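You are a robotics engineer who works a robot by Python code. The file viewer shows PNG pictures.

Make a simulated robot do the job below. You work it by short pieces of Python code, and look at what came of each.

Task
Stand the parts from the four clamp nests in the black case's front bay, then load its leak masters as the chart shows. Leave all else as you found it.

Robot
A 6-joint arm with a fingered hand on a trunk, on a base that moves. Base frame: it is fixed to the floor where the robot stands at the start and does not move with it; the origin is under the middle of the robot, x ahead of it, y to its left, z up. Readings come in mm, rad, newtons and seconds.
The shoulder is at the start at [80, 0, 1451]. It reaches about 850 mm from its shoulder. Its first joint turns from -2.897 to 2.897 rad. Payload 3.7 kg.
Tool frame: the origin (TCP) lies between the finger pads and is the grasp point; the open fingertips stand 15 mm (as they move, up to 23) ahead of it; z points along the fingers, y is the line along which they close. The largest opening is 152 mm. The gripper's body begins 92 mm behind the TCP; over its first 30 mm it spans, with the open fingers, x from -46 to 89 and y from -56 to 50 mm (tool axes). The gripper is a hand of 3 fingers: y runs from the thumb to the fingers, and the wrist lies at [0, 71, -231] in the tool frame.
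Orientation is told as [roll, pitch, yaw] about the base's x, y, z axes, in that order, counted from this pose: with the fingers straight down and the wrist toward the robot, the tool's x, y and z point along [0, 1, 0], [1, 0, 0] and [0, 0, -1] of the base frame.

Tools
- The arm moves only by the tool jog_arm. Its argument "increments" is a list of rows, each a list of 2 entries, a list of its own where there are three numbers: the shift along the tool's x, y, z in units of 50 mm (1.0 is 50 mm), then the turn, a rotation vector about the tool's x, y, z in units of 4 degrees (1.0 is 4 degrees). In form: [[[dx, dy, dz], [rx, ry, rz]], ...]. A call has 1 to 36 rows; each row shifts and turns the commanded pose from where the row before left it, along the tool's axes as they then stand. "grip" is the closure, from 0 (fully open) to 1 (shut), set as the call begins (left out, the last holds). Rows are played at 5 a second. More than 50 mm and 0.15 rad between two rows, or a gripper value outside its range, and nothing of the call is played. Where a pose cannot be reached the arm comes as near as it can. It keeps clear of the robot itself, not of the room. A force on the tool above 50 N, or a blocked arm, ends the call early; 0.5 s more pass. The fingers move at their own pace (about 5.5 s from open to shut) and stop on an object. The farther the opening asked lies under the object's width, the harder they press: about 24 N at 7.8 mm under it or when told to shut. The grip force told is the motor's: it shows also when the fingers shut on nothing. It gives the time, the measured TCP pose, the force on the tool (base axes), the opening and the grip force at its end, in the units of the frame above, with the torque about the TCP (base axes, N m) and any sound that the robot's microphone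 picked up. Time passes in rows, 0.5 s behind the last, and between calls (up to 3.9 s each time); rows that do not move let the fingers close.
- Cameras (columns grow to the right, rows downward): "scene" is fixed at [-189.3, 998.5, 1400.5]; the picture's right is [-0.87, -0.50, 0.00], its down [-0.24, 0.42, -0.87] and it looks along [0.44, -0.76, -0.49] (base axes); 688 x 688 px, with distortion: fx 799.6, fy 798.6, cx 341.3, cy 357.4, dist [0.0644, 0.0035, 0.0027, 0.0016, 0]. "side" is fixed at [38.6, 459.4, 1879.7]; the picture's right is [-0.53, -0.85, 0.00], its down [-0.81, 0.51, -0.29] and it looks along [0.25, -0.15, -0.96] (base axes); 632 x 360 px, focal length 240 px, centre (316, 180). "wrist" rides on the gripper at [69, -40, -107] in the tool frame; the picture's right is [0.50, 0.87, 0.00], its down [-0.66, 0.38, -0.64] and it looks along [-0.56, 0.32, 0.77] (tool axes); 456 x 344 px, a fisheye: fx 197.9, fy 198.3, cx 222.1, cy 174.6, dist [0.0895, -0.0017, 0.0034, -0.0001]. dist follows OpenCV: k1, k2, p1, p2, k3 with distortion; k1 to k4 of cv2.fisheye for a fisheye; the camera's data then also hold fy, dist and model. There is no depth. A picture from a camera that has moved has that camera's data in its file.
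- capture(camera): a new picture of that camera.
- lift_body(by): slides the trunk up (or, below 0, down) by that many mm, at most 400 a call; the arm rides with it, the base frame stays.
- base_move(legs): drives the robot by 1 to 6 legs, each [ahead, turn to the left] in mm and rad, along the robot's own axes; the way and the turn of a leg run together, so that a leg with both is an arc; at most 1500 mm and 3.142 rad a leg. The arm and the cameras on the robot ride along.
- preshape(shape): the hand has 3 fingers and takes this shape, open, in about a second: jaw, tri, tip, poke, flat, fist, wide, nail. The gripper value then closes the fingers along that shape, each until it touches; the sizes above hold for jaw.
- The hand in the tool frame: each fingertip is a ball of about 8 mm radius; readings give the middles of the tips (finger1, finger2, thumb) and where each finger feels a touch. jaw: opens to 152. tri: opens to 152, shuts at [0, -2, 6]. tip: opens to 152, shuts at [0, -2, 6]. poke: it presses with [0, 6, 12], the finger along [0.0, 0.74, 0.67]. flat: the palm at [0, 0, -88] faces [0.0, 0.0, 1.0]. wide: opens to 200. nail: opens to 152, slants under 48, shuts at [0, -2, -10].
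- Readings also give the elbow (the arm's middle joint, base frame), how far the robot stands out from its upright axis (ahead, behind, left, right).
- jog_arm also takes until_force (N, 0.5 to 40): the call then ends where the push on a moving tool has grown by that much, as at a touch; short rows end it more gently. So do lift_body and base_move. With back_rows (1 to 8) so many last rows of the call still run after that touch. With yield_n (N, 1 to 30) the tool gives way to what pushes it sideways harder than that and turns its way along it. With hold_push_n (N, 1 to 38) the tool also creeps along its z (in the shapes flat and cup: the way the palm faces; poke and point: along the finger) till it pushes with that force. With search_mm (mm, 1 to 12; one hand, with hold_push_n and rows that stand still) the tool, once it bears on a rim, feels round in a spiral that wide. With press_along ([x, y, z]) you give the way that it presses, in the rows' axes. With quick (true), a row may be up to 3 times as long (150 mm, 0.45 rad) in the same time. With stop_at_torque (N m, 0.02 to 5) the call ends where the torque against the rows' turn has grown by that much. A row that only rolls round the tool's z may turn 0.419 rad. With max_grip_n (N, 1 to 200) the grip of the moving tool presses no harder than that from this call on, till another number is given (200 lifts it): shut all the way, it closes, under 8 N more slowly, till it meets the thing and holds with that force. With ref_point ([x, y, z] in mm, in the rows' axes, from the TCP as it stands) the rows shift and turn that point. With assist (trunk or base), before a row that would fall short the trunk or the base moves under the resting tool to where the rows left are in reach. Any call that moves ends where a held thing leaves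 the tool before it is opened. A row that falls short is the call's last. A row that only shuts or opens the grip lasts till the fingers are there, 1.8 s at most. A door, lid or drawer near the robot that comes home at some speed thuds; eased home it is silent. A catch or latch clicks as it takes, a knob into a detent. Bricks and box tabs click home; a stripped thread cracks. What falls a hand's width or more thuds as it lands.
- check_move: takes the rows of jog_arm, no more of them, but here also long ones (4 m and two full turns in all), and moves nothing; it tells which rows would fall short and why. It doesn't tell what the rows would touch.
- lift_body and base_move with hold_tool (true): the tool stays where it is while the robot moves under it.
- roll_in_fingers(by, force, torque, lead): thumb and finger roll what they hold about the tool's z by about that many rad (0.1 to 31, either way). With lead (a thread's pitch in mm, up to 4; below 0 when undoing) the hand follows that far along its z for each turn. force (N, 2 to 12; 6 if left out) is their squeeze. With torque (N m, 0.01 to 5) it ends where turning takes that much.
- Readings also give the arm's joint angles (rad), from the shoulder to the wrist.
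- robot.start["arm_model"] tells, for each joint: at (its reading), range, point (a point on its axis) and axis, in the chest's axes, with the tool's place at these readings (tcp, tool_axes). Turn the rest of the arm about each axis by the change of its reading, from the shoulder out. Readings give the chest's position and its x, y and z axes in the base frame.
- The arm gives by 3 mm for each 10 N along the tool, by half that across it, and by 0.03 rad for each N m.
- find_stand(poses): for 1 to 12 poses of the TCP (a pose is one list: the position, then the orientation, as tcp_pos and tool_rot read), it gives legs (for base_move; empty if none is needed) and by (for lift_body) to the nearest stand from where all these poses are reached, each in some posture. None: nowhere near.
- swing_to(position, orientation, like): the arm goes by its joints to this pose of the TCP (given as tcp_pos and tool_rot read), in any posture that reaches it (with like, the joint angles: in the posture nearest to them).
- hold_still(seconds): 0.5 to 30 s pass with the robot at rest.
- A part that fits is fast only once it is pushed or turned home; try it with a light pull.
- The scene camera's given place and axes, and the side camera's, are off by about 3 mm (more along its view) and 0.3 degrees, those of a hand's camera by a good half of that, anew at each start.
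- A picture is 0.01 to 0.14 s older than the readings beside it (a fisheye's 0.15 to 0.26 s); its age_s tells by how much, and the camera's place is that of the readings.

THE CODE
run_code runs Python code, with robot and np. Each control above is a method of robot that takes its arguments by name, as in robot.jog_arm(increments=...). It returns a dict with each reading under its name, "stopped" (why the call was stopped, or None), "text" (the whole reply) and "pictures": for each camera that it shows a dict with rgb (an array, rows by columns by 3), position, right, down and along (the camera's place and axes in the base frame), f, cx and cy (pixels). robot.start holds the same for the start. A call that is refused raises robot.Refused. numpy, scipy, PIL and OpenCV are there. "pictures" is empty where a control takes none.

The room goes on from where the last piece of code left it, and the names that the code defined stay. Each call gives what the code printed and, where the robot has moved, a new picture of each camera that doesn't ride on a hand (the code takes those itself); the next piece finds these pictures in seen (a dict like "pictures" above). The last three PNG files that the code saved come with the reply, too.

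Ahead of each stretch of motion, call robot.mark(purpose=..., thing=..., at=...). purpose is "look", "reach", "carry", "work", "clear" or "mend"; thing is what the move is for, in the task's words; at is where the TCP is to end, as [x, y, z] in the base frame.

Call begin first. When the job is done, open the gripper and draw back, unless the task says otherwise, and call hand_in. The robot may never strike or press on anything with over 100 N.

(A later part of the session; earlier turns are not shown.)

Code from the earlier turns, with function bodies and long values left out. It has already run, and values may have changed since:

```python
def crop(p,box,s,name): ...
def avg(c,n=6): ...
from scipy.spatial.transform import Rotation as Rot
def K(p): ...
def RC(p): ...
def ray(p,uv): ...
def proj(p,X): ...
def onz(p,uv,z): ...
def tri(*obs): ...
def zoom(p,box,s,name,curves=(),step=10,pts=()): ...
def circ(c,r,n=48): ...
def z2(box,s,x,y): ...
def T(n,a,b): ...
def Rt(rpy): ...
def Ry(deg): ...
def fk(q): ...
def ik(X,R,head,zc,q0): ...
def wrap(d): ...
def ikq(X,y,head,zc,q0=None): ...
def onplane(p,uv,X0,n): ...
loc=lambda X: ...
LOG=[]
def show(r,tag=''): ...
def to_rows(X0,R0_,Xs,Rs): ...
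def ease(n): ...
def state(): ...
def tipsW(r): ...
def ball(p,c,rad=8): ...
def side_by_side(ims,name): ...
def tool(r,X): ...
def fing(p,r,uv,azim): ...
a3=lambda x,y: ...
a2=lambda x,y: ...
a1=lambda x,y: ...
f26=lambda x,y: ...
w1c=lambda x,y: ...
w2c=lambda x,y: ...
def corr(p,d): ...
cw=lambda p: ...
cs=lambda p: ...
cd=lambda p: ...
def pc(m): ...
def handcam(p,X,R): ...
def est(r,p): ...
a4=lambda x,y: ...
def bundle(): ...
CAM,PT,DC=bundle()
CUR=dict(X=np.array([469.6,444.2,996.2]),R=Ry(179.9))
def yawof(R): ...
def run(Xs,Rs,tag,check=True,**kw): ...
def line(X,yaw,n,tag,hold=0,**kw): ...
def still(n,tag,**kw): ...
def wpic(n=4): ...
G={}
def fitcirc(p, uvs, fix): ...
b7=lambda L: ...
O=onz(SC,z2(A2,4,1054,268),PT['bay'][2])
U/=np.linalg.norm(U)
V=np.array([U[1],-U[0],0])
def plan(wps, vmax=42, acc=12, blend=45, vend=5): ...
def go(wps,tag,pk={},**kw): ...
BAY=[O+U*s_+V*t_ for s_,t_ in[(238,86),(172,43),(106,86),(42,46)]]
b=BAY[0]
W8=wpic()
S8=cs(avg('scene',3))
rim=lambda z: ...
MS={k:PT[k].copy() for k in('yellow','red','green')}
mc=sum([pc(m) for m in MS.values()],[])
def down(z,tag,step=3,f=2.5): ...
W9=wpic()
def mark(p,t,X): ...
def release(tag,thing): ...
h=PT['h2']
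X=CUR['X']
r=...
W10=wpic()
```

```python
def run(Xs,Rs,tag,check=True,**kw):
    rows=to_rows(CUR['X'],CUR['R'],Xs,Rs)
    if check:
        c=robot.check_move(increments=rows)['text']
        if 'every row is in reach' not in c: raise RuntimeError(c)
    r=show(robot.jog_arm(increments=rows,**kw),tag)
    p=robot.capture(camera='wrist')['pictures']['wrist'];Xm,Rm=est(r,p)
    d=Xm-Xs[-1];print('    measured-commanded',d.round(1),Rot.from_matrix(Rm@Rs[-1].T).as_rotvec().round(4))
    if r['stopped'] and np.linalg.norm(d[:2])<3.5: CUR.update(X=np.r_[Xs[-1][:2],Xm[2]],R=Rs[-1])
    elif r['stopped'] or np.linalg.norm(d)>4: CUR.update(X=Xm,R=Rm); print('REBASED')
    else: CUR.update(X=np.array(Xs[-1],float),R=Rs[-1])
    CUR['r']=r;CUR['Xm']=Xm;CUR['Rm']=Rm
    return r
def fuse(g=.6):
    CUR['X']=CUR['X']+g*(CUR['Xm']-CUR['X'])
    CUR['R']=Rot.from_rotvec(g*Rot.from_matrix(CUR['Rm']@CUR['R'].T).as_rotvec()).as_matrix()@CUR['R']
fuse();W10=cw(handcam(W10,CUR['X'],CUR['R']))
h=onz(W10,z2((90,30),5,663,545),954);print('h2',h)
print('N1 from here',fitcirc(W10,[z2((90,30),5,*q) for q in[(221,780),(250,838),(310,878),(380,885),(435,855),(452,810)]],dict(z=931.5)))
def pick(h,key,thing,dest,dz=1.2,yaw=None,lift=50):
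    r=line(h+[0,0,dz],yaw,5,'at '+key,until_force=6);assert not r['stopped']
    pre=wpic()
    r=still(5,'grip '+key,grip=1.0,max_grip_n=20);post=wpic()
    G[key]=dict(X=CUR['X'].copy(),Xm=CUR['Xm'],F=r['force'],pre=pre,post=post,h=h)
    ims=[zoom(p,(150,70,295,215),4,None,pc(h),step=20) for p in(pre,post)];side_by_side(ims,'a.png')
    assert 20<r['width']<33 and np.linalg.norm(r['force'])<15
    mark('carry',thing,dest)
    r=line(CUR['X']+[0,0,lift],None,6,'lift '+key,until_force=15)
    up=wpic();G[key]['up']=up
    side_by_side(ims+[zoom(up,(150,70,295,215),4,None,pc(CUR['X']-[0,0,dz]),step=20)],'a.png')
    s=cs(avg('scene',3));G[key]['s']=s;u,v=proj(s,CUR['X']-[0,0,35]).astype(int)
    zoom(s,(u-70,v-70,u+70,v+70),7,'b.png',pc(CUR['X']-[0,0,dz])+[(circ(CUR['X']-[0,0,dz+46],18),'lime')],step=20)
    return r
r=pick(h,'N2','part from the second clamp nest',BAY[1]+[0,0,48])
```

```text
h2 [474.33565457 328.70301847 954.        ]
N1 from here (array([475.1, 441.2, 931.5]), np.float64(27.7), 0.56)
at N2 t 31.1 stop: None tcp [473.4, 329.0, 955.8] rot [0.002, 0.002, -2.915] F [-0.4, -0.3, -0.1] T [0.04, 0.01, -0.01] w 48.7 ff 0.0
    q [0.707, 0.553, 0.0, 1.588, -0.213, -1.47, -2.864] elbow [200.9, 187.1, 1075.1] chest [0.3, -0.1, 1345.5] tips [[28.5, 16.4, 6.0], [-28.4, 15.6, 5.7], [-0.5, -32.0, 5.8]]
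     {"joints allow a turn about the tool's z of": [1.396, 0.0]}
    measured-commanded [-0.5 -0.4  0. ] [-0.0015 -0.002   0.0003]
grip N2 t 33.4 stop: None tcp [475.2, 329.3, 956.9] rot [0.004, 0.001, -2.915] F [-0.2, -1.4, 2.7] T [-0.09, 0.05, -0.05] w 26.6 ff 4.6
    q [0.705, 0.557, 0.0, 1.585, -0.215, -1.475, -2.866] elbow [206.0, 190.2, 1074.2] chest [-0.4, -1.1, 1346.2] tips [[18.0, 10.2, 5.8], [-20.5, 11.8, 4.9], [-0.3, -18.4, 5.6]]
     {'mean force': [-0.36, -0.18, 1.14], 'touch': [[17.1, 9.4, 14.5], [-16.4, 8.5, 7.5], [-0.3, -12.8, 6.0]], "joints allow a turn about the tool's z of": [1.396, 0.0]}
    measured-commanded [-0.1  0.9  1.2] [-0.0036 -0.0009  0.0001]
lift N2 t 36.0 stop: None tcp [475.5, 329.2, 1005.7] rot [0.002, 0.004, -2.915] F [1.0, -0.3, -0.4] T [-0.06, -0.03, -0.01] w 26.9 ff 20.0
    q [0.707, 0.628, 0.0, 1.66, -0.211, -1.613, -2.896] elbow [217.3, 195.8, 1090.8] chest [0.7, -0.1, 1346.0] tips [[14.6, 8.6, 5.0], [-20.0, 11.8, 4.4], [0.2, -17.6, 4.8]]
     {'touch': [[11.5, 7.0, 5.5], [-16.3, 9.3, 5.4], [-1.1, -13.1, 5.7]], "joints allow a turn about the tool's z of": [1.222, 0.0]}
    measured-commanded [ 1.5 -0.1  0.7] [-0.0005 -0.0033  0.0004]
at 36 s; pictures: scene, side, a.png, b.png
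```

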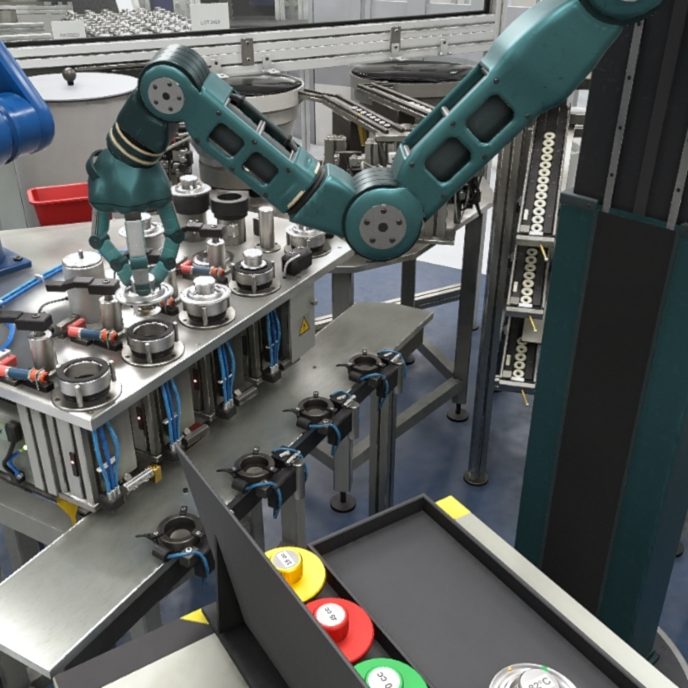

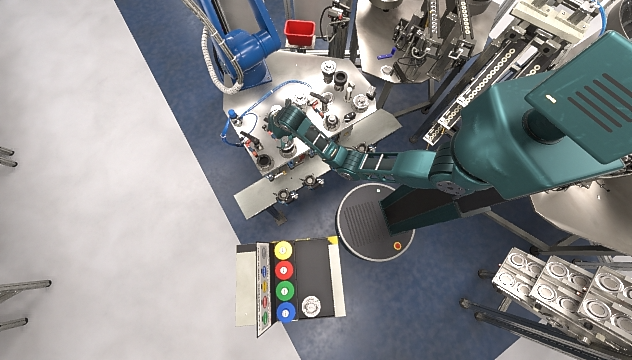

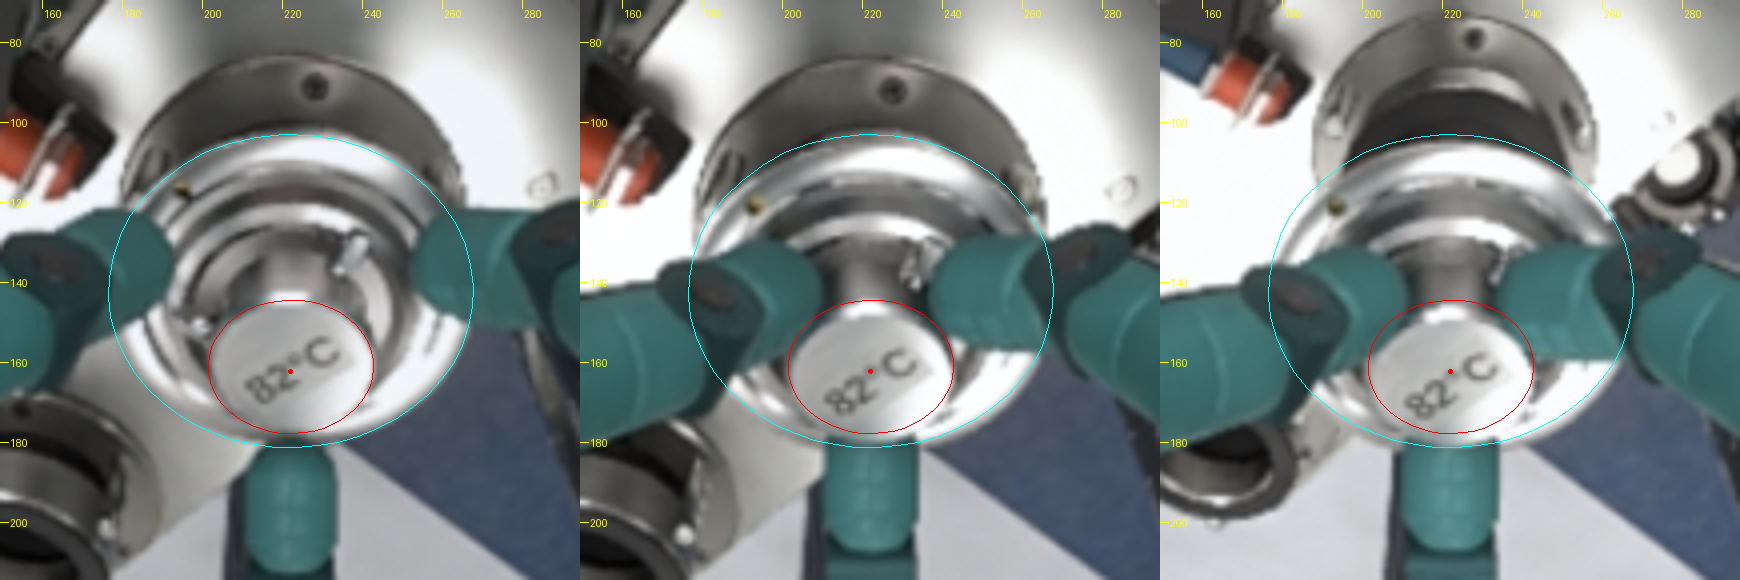

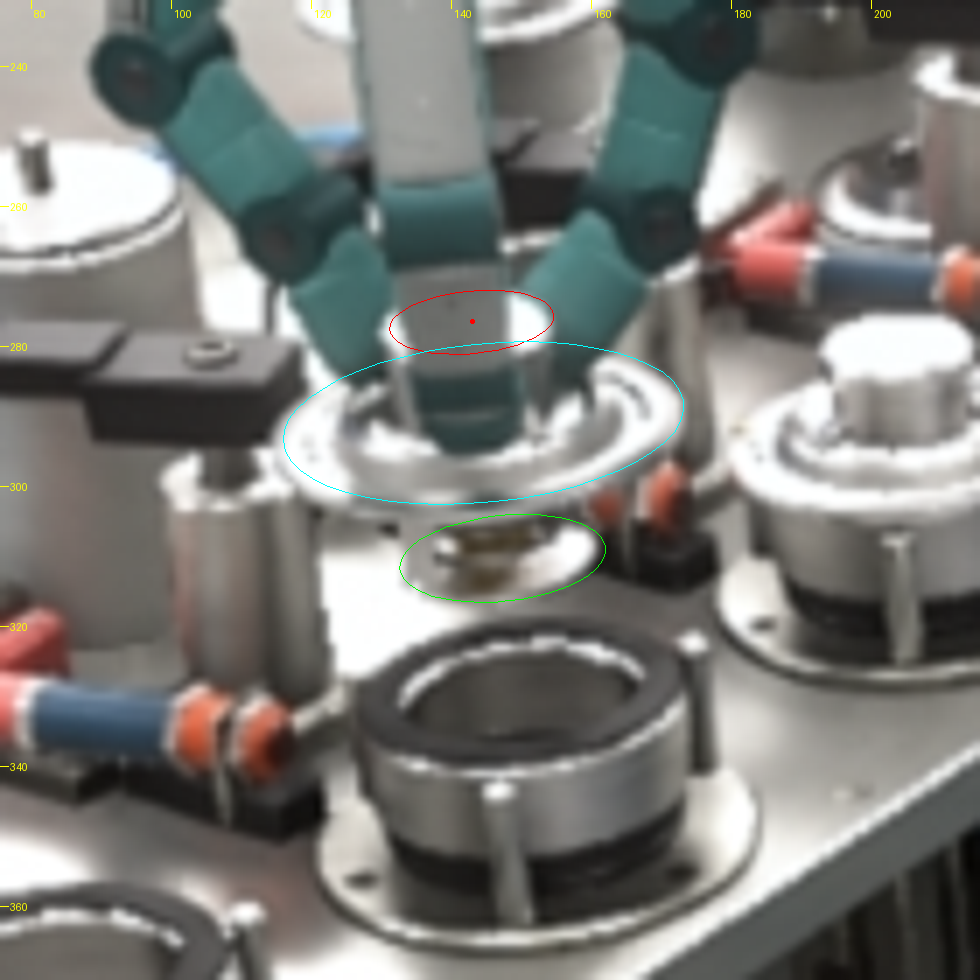

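```python
BAY=[O+U*s_+V*t_ for s_,t_ in[(238,86),(169,46),(104,90),(40,48)]]
b=BAY[1]
r=go([[210,420,1000,210],[b[0],b[1],975,222],[b[0],b[1],910,222]],'over bay 1',pk=dict(blend=[130,45]))
W11=wpic()
r=down(897,'set 2')
W12=wpic();S12=cs(avg('scene',3))
zoom(W11,(0,0,456,344),2.8,'a.png',[(rim(872),'yellow')]+mc,step=50)
zoom(S12,(380,480,688,688),3.5,'b.png',[(rim(872),'yellow')]+pc(CUR['X']),step=50)
```

```text
20 rows
over bay 1 t 40.5 stop: None tcp [-69.2, 503.0, 910.2] rot [0.0, -0.003, -2.408] F [0.3, 0.3, -1.5] T [0.0, -0.04, -0.02] w 26.9 ff 19.9
    q [-0.672, 0.389, 0.0, 1.689, -0.651, -1.745, -2.168] elbow [-36.1, 226.3, 1044.7] chest [0.3, 0.0, 1346.0] tips [[14.6, 8.6, 5.0], [-19.8, 11.5, 4.7], [0.2, -17.6, 4.8]]
     {'touch': [[10.4, 7.5, 4.8], [-16.0, 9.6, 5.5], [-1.1, -13.0, 6.1]], "joints allow a turn about the tool's z of": [0.524, -0.873]}
    measured-commanded [-0.8 -1.9 -0.2] [-0.0027  0.002  -0.0003]
set 2 t 42.1 stop: stopped in row 5: the force on the tool changed by as much as was asked; the commanded pose now lies on the row's line, as far along as the tool got tcp [-68.7, 504.1, 902.4] rot [0.001, -0.003, -2.408] F [0.6, -0.1, 0.5] T [0.01, -0.01, -0.02] w 26.9 ff 20.0
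    q [-0.672, 0.384, 0.0, 1.669, -0.649, -1.724, -2.15] elbow [-30.5, 223.9, 1042.4] chest [0.3, -0.2, 1346.0] tips [[15.9, 8.7, 4.2], [-19.8, 11.5, 4.7], [0.2, -17.6, 4.8]]
     {'touch': [[10.9, 6.7, 5.3], [-15.9, 9.1, 5.0], [-1.2, -13.6, 6.7]], "joints allow a turn about the tool's z of": [0.524, -0.873], 'stopped in row 5': "the force on the tool changed by as much as was asked; the commanded pose now lies on the row's line, as far along as the tool got"}
    measured-commanded [-0.6 -0.8  5.3] [-0.0031  0.0024 -0.0003]
at 42 s; pictures: scene, side, a.png, b.png
```

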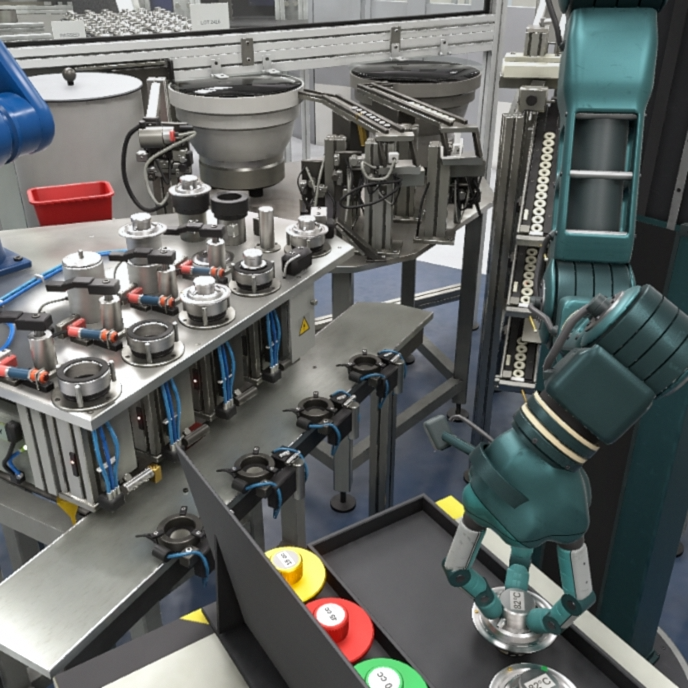

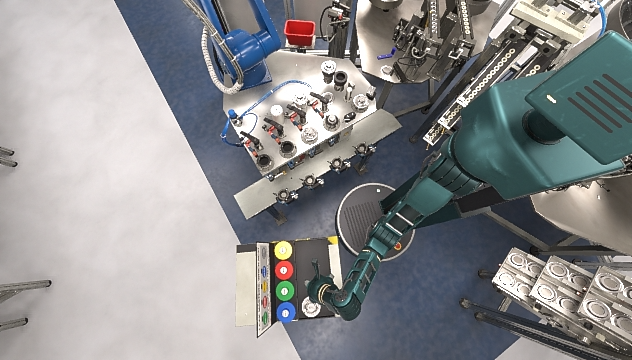

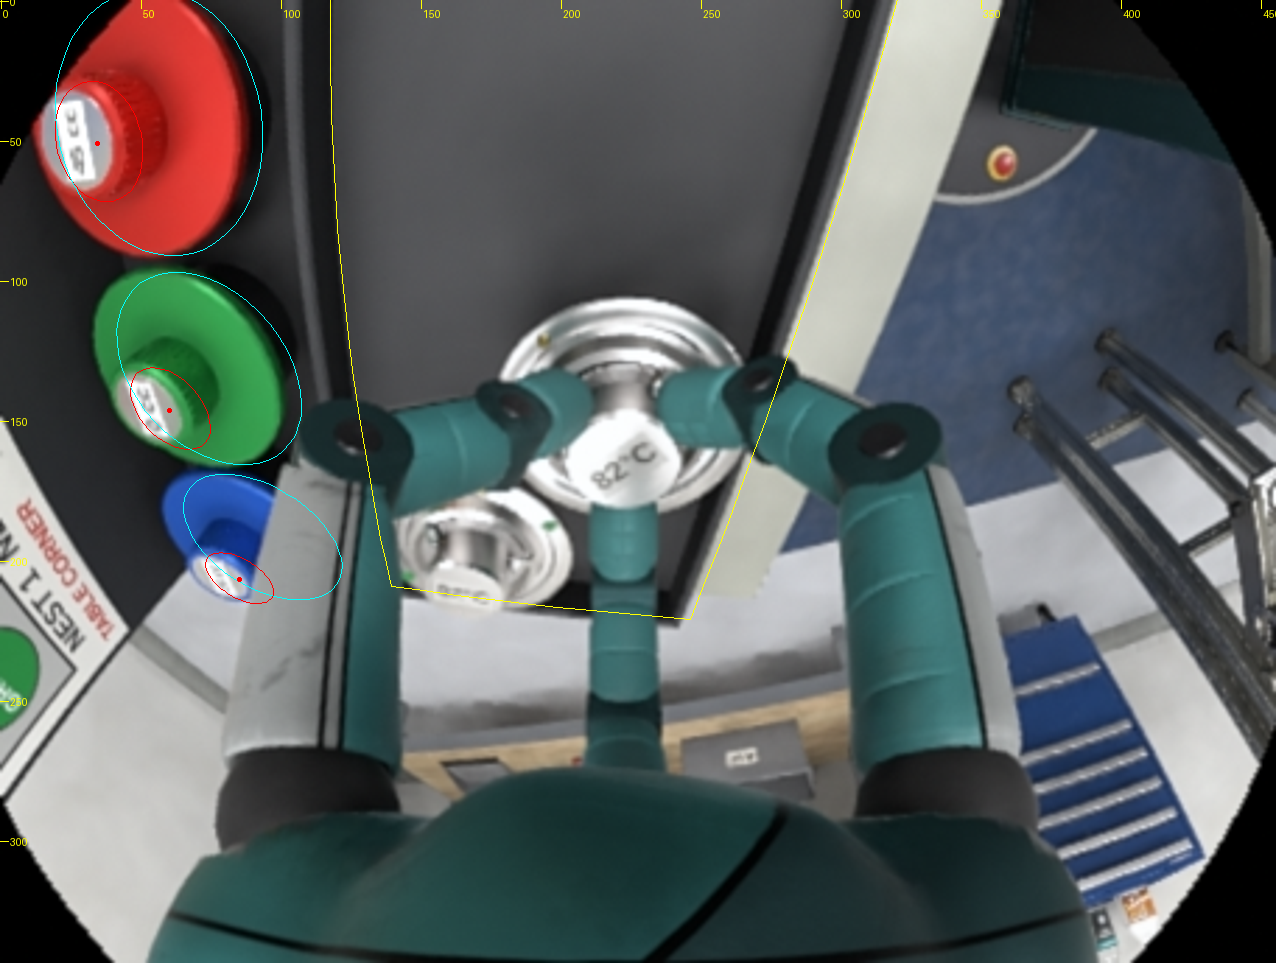

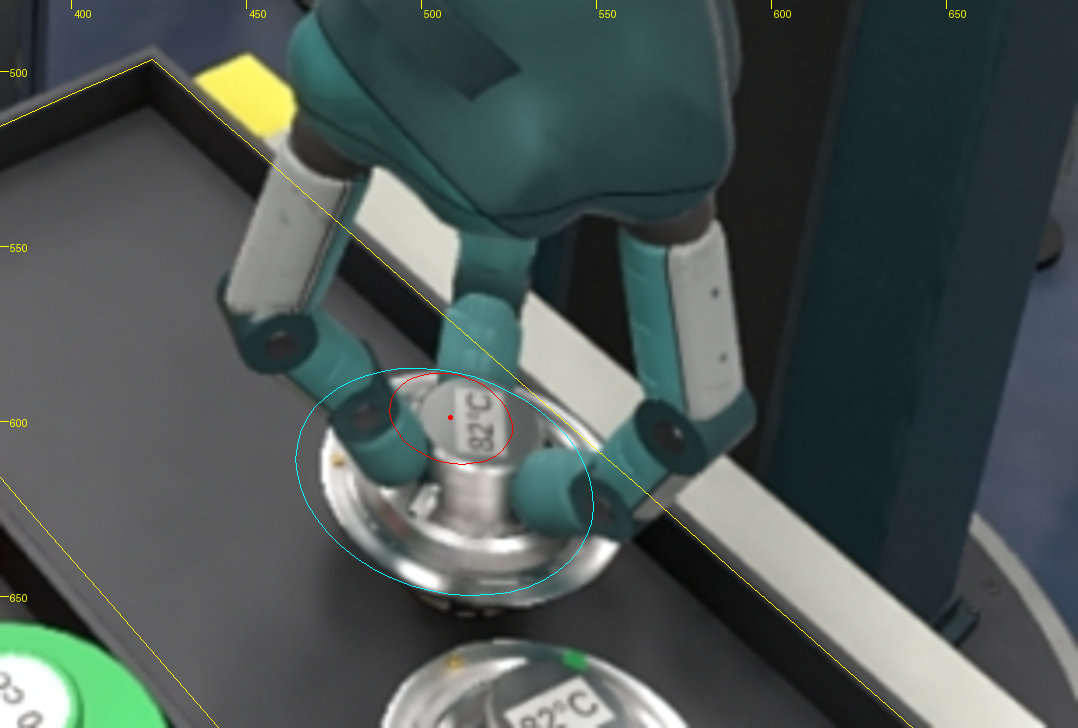

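```python
EST={'W11':(LOG[-2][1],),'W12':(CUR['Xm'],CUR['Rm'])}
r=release('open 2','part from the second clamp nest')
assert r['width']>40
h=PT['h3'].copy();h[2]=954;mark('reach','part in the third clamp nest',h+[0,0,1.5])
X=CUR['X']
r=go([[X[0],X[1],975,222],[270,385,1000,188],[h[0],h[1],1018,148],[h[0],h[1],985,148]],'over N3',pk=dict(blend=[50,130,(60,31)]))
fuse();W13=wpic()
zoom(W13,(90,30,330,250),5,'a.png',pc(h),step=20)
```

```text
open 2 t 43.4 stop: None tcp [-68.7, 504.2, 902.1] rot [0.0, -0.003, -2.408] F [-0.4, -0.4, -0.7] T [0.0, 0.01, -0.02] w 47.1 ff 0.0
    q [-0.672, 0.384, 0.0, 1.669, -0.649, -1.724, -2.15] elbow [-30.5, 223.9, 1042.4] chest [0.3, -0.2, 1346.0] tips [[28.4, 15.8, 5.3], [-29.1, 16.7, 5.8], [-0.3, -32.6, 6.1]]
     {'mean force': [-0.27, -0.14, 0.6], "joints allow a turn about the tool's z of": [0.524, -0.873]}
    measured-commanded [-0.6 -0.8 -0.3] [-0.0027  0.0031 -0.0002]
25 rows
over N3 t 48.8 stop: None tcp [477.2, 213.7, 984.3] rot [0.004, -0.001, 2.584] F [-0.6, -0.6, 0.0] T [0.02, -0.03, -0.01] w 47.7 ff 0.0
    q [0.843, 0.55, 0.0, 1.721, -0.579, -1.794, -2.436] elbow [213.9, 162.0, 1071.5] chest [0.5, -0.2, 1346.0] tips [[28.4, 15.8, 5.3], [-28.5, 16.0, 5.8], [-0.3, -32.6, 6.1]]
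     {"joints allow a turn about the tool's z of": [0.524, -0.698]}
    measured-commanded [ 0.5 -1.1 -0.3] [-0.002   0.0021  0.0013]
at 49 s; pictures: scene, side, a.png
```

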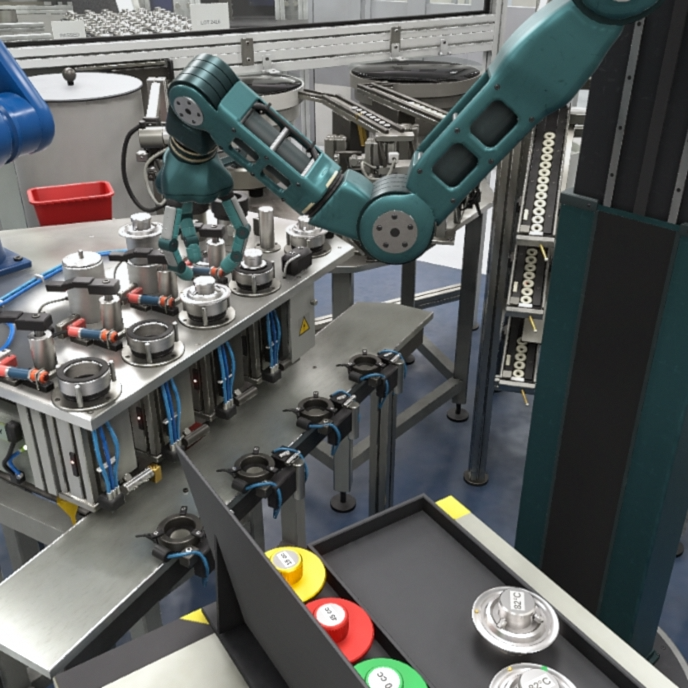

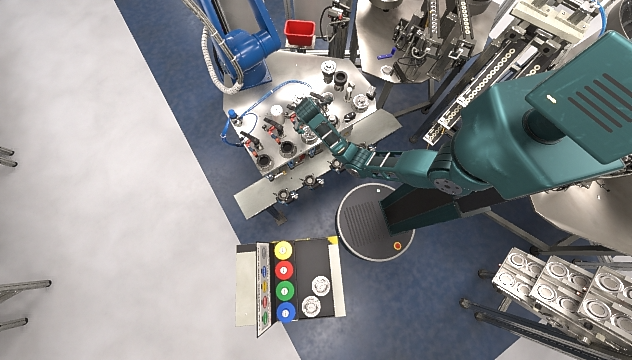

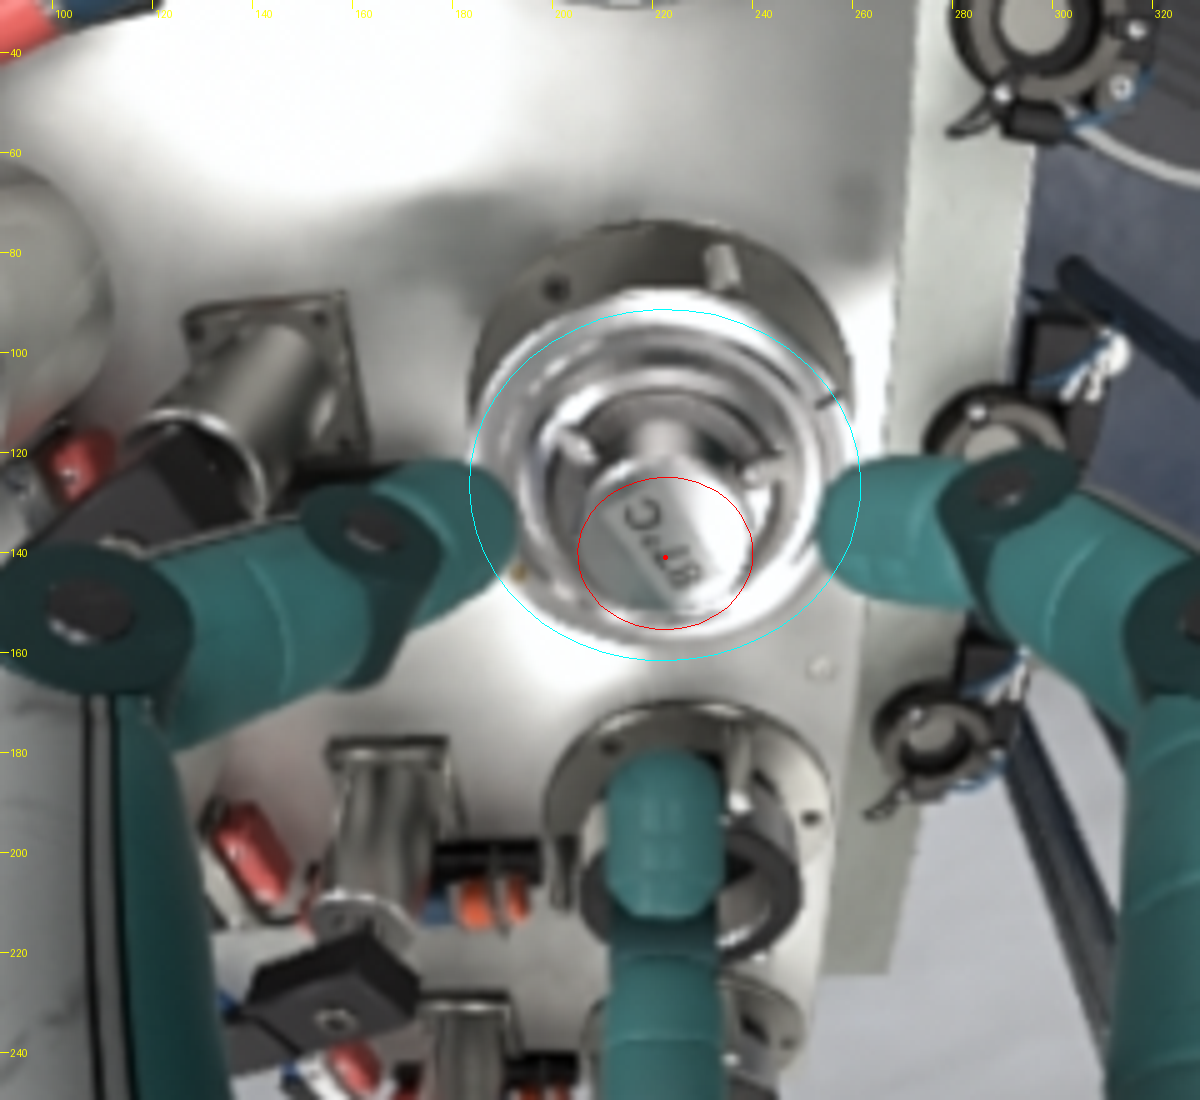

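```python
h=onz(W13,z2((90,30),5,664,542),954);print('h3',h)
print('clamp corner',onz(W13,z2((90,30),5,152,447),975)-h, onz(W13,z2((90,30),5,125,560),975)-h)
r=pick(h,'N3','part from the third clamp nest',BAY[2]+[0,0,48],dz=1.8)
```

```text
h3 [476.17360183 212.13368925 954.        ]
clamp corner [ 67.30004541 -30.76228637  21.        ] [ 77.61794998 -13.93239496  21.        ]
at N3 t 50.4 stop: None tcp [476.6, 212.8, 956.1] rot [0.002, 0.0, 2.586] F [0.3, 0.7, 0.1] T [-0.01, -0.03, -0.02] w 47.7 ff 0.0
    q [0.846, 0.506, 0.0, 1.677, -0.569, -1.717, -2.391] elbow [200.9, 158.7, 1066.3] chest [0.5, -0.2, 1346.0] tips [[28.4, 15.8, 5.3], [-28.5, 16.0, 5.8], [-0.3, -32.6, 6.1]]
     {"joints allow a turn about the tool's z of": [0.524, -0.698]}
    measured-commanded [0.9 0.2 0.6] [-0.0009  0.0015  0.0013]
grip N3 t 52.9 stop: None tcp [476.6, 211.7, 957.5] rot [0.0, 0.0, 2.585] F [-0.9, 0.3, 2.8] T [-0.03, 0.09, 0.01] w 26.9 ff 5.1
    q [0.846, 0.506, 0.0, 1.682, -0.567, -1.719, -2.393] elbow [202.7, 155.1, 1064.6] chest [0.2, -0.4, 1346.0] tips [[18.5, 11.2, 6.0], [-20.3, 12.1, 6.5], [0.2, -19.2, 5.3]]
     {'mean force': [-0.16, -0.15, 1.97], 'touch': [[15.9, 11.0, 15.5], [-16.3, 8.2, 6.9], [-1.7, -12.4, 6.4]], "joints allow a turn about the tool's z of": [0.524, -0.698]}
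    measured-commanded [ 0.1 -1.1  1.2] [0.0005 0.     0.0014]
lift N3 t 55.4 stop: None tcp [478.5, 212.1, 1004.7] rot [-0.003, 0.004, 2.585] F [-0.2, 0.7, -1.4] T [0.02, 0.0, -0.03] w 25.4 ff 19.9
    q [0.845, 0.576, 0.0, 1.763, -0.586, -1.843, -2.473] elbow [219.3, 166.7, 1078.5] chest [0.7, -0.1, 1346.0] tips [[15.9, 8.7, 5.0], [-20.1, 10.6, 4.8], [0.0, -16.8, 4.8]]
     {'touch': [[11.3, 8.1, 5.7], [-14.7, 9.3, 6.0], [-1.2, -13.4, 5.5]], "joints allow a turn about the tool's z of": [0.349, -0.524]}
    measured-commanded [ 0.6  0.3 -1.2] [ 0.0016 -0.0047  0.0013]
at 55 s; pictures: scene, side, a.png, b.png
```

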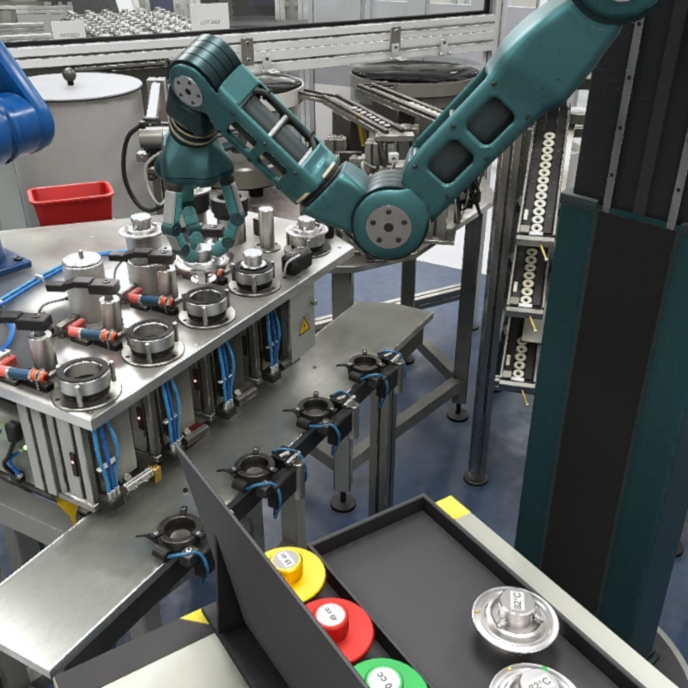

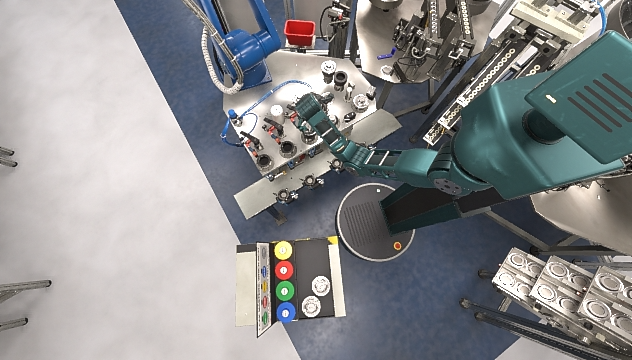

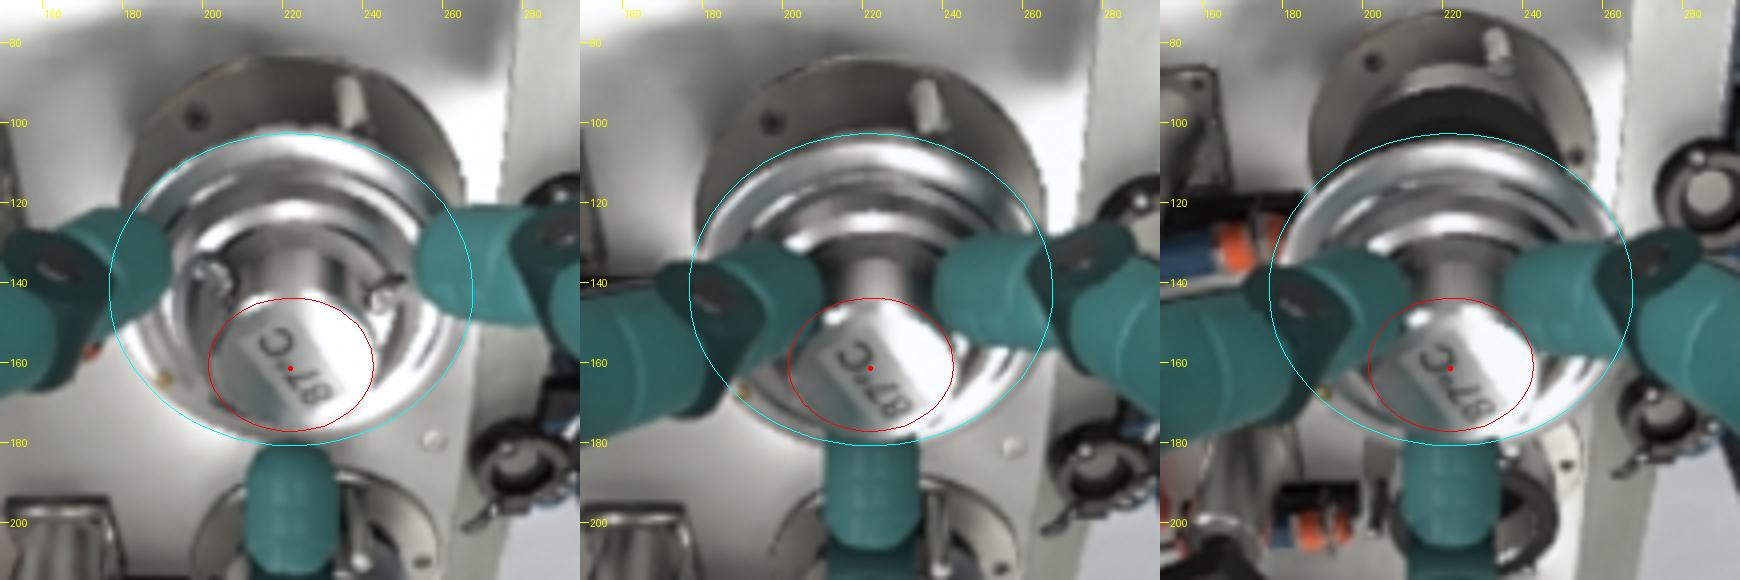

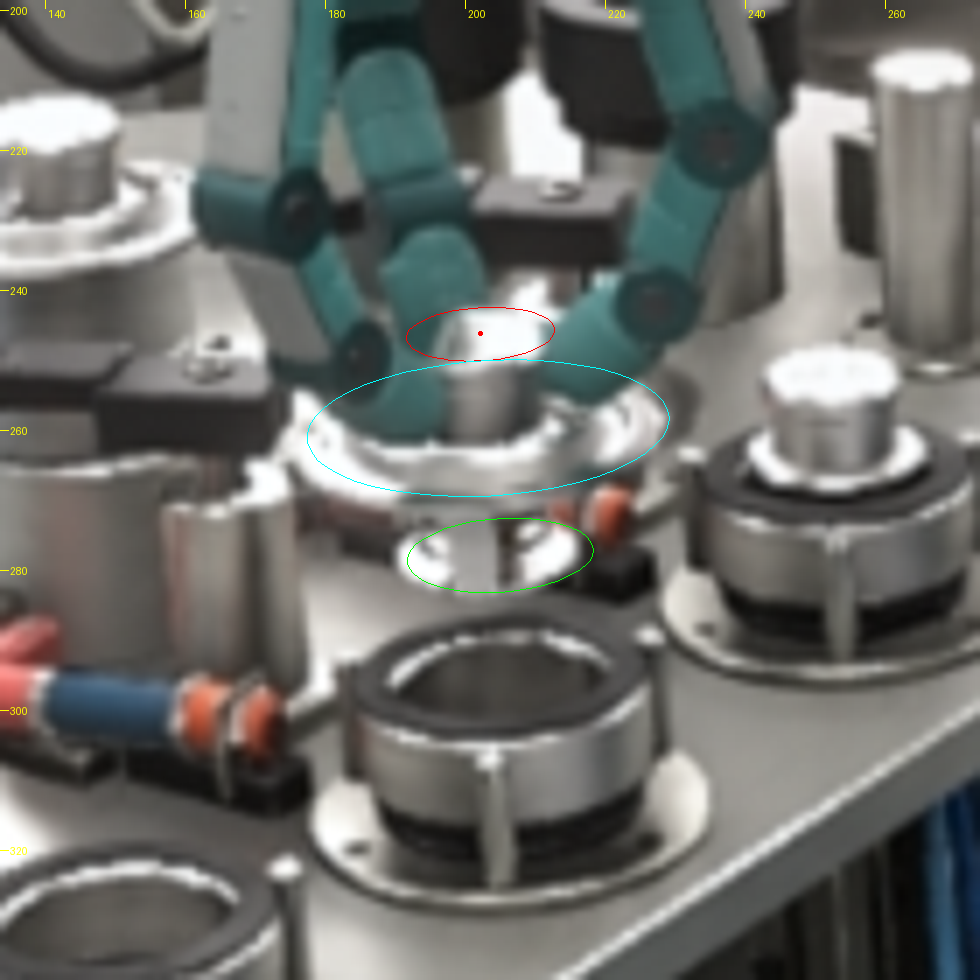

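```python
BAY[2]=O+U*103+V*92;BAY[3]=O+U*36+V*52
b=BAY[2]
r=go([[270,380,1000,186],[b[0],b[1],975,212],[b[0],b[1],910,212]],'over bay 2',pk=dict(blend=[130,45]))
fuse();W14=wpic()
r=down(897,'set 3')
W15=wpic();S15=cs(avg('scene',3))
zoom(W14,(0,0,456,344),2.8,'a.png',[(rim(872),'yellow')]+mc,step=50)
zoom(S15,(320,480,628,688),3.5,'b.png',[(rim(872),'yellow')]+pc(CUR['X']),step=50)
```

```text
22 rows
over bay 2 t 60.3 stop: None tcp [10.0, 515.2, 909.2] rot [0.0, -0.002, -2.587] F [0.3, -0.1, -0.4] T [0.02, -0.02, -0.01] w 25.0 ff 20.0
    q [-0.489, 0.391, 0.0, 1.686, -0.651, -1.737, -2.169] elbow [-6.4, 236.4, 1045.6] chest [0.4, -0.1, 1346.0] tips [[15.9, 8.7, 5.0], [-19.4, 10.9, 5.4], [0.0, -16.8, 4.8]]
     {'touch': [[10.9, 7.8, 6.0], [-15.2, 8.4, 5.0], [-1.2, -12.8, 7.2]], "joints allow a turn about the tool's z of": [0.524, -0.873]}
    measured-commanded [-1.  -1.3 -0.8] [-0.0004  0.0019 -0.004 ]
set 3 t 61.8 stop: stopped in row 5: the force on the tool changed by as much as was asked; the commanded pose now lies on the row's line, as far along as the tool got tcp [9.8, 516.7, 903.3] rot [0.0, -0.002, -2.585] F [0.5, 0.3, 0.4] T [-0.08, 0.0, 0.0] w 25.4 ff 20.0
    q [-0.489, 0.387, 0.0, 1.665, -0.649, -1.719, -2.155] elbow [-3.7, 234.4, 1043.2] chest [0.4, -0.1, 1346.0] tips [[15.6, 9.3, 6.0], [-19.4, 10.9, 5.4], [0.0, -16.8, 4.8]]
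     {'touch': [[11.7, 7.7, 7.0], [-15.3, 8.9, 5.6], [-0.5, -13.0, 6.5]], "joints allow a turn about the tool's z of": [0.524, -0.873], 'stopped in row 5': "the force on the tool changed by as much as was asked; the commanded pose now lies on the row's line, as far along as the tool got"}
    measured-commanded [-0.6  0.9  6.4] [-0.0012  0.0007  0.0006]
at 62 s; pictures: scene, side, a.png, b.png
```

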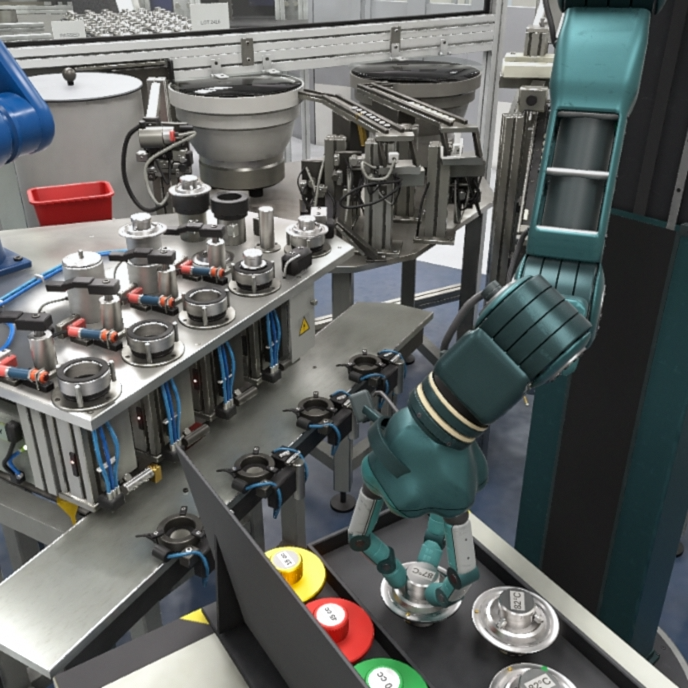

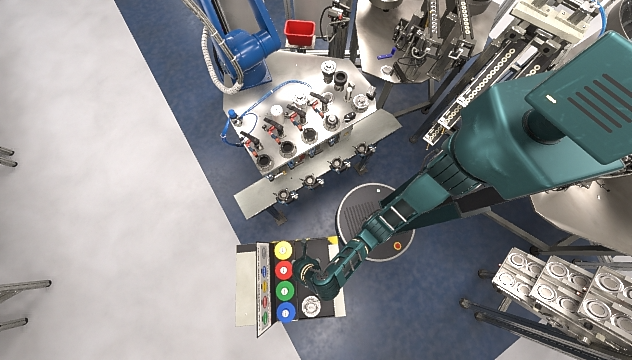

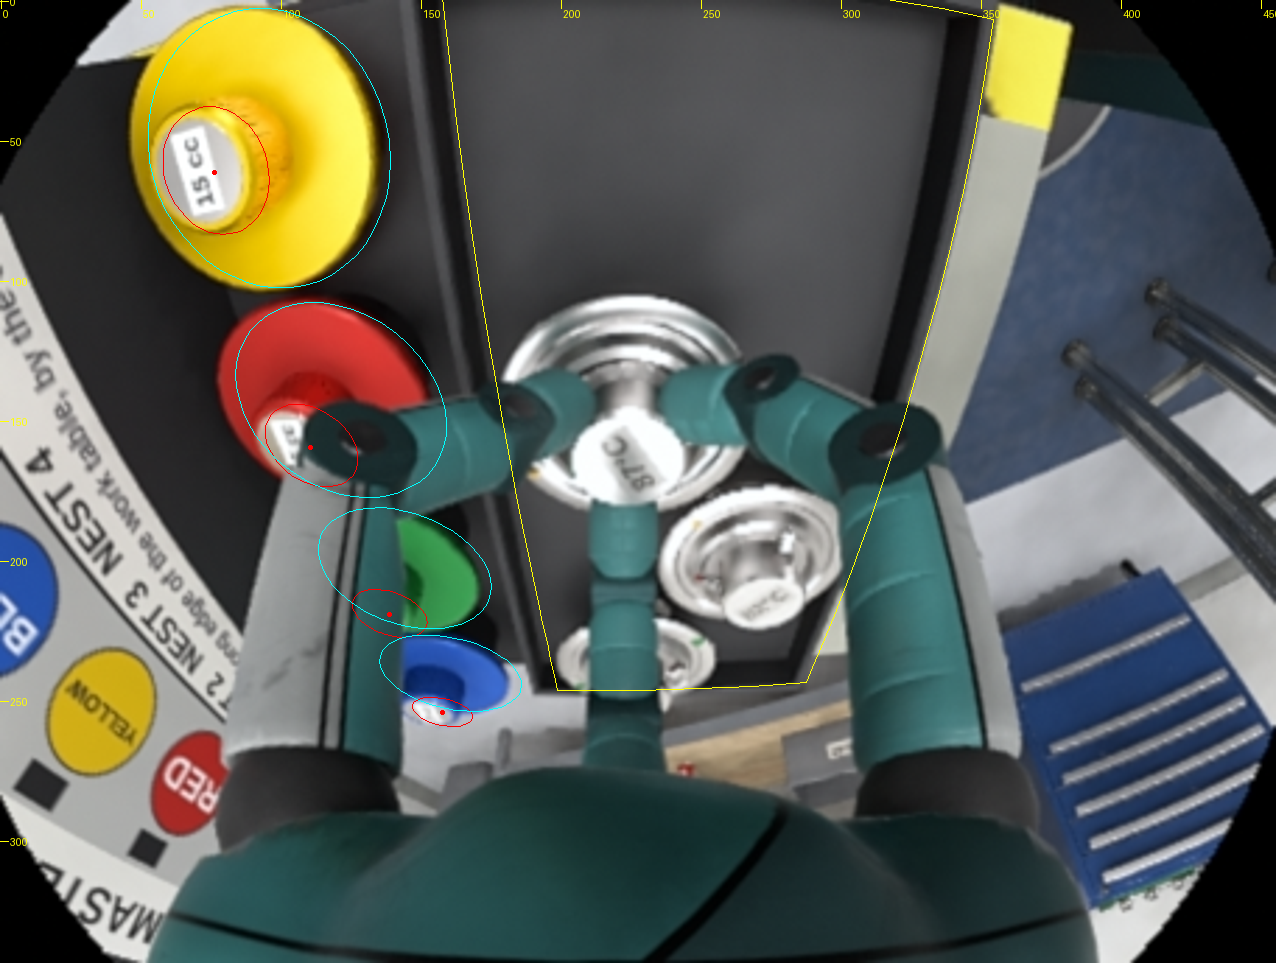

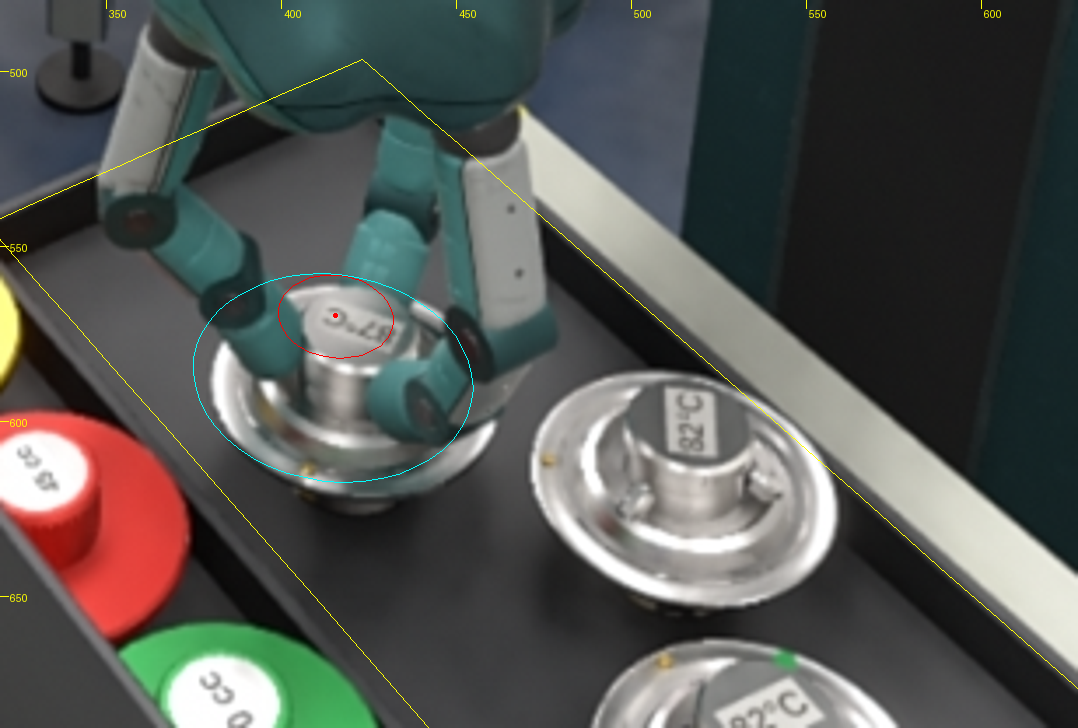

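```python
r=release('open 3','part from the third clamp nest')
assert r['width']>40
h=np.array([478.4,96,954]);mark('reach','part in the fourth clamp nest',h+[0,0,1.5])
X=CUR['X']
r=go([[X[0],X[1],975,212],[345,370,1000,182],[h[0],h[1],1018,146],[h[0],h[1],985,146]],'over N4',pk=dict(blend=[50,150,(60,31)]))
fuse();W16=wpic()
zoom(W16,(90,30,330,250),5,'a.png',pc(h),step=20)
```

```text
open 3 t 63.1 stop: None tcp [10.6, 515.7, 902.0] rot [0.0, 0.0, -2.587] F [-0.3, 0.0, -0.7] T [0.01, 0.0, -0.01] w 50.6 ff 0.0
    q [-0.489, 0.386, 0.0, 1.669, -0.649, -1.719, -2.155] elbow [-5.2, 235.7, 1041.6] chest [0.4, -0.1, 1346.0] tips [[29.4, 17.2, 6.5], [-28.8, 17.3, 6.5], [0.4, -30.7, 5.7]]
     {'mean force': [-0.06, -0.01, 0.85], "joints allow a turn about the tool's z of": [0.524, -0.873]}
    measured-commanded [ 0.5  0.1 -1.2] [ 0.0008 -0.0007 -0.0008]
25 rows
over N4 t 68.6 stop: None tcp [480.6, 98.0, 985.3] rot [0.001, -0.004, 2.553] F [-0.6, 0.5, 0.2] T [0.03, 0.01, -0.01] w 49.3 ff 0.1
    q [1.112, 0.482, 0.0, 1.855, -0.456, -1.763, -2.623] elbow [212.2, 105.8, 1061.6] chest [0.6, -0.3, 1346.0] tips [[28.8, 15.3, 6.3], [-27.7, 16.6, 6.6], [0.4, -30.7, 5.7]]
     {"joints allow a turn about the tool's z of": [0.524, -0.349]}
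    measured-commanded [1.7 2.  0.5] [0.0023 0.0031 0.0044]
at 69 s; pictures: scene, side, a.png
```

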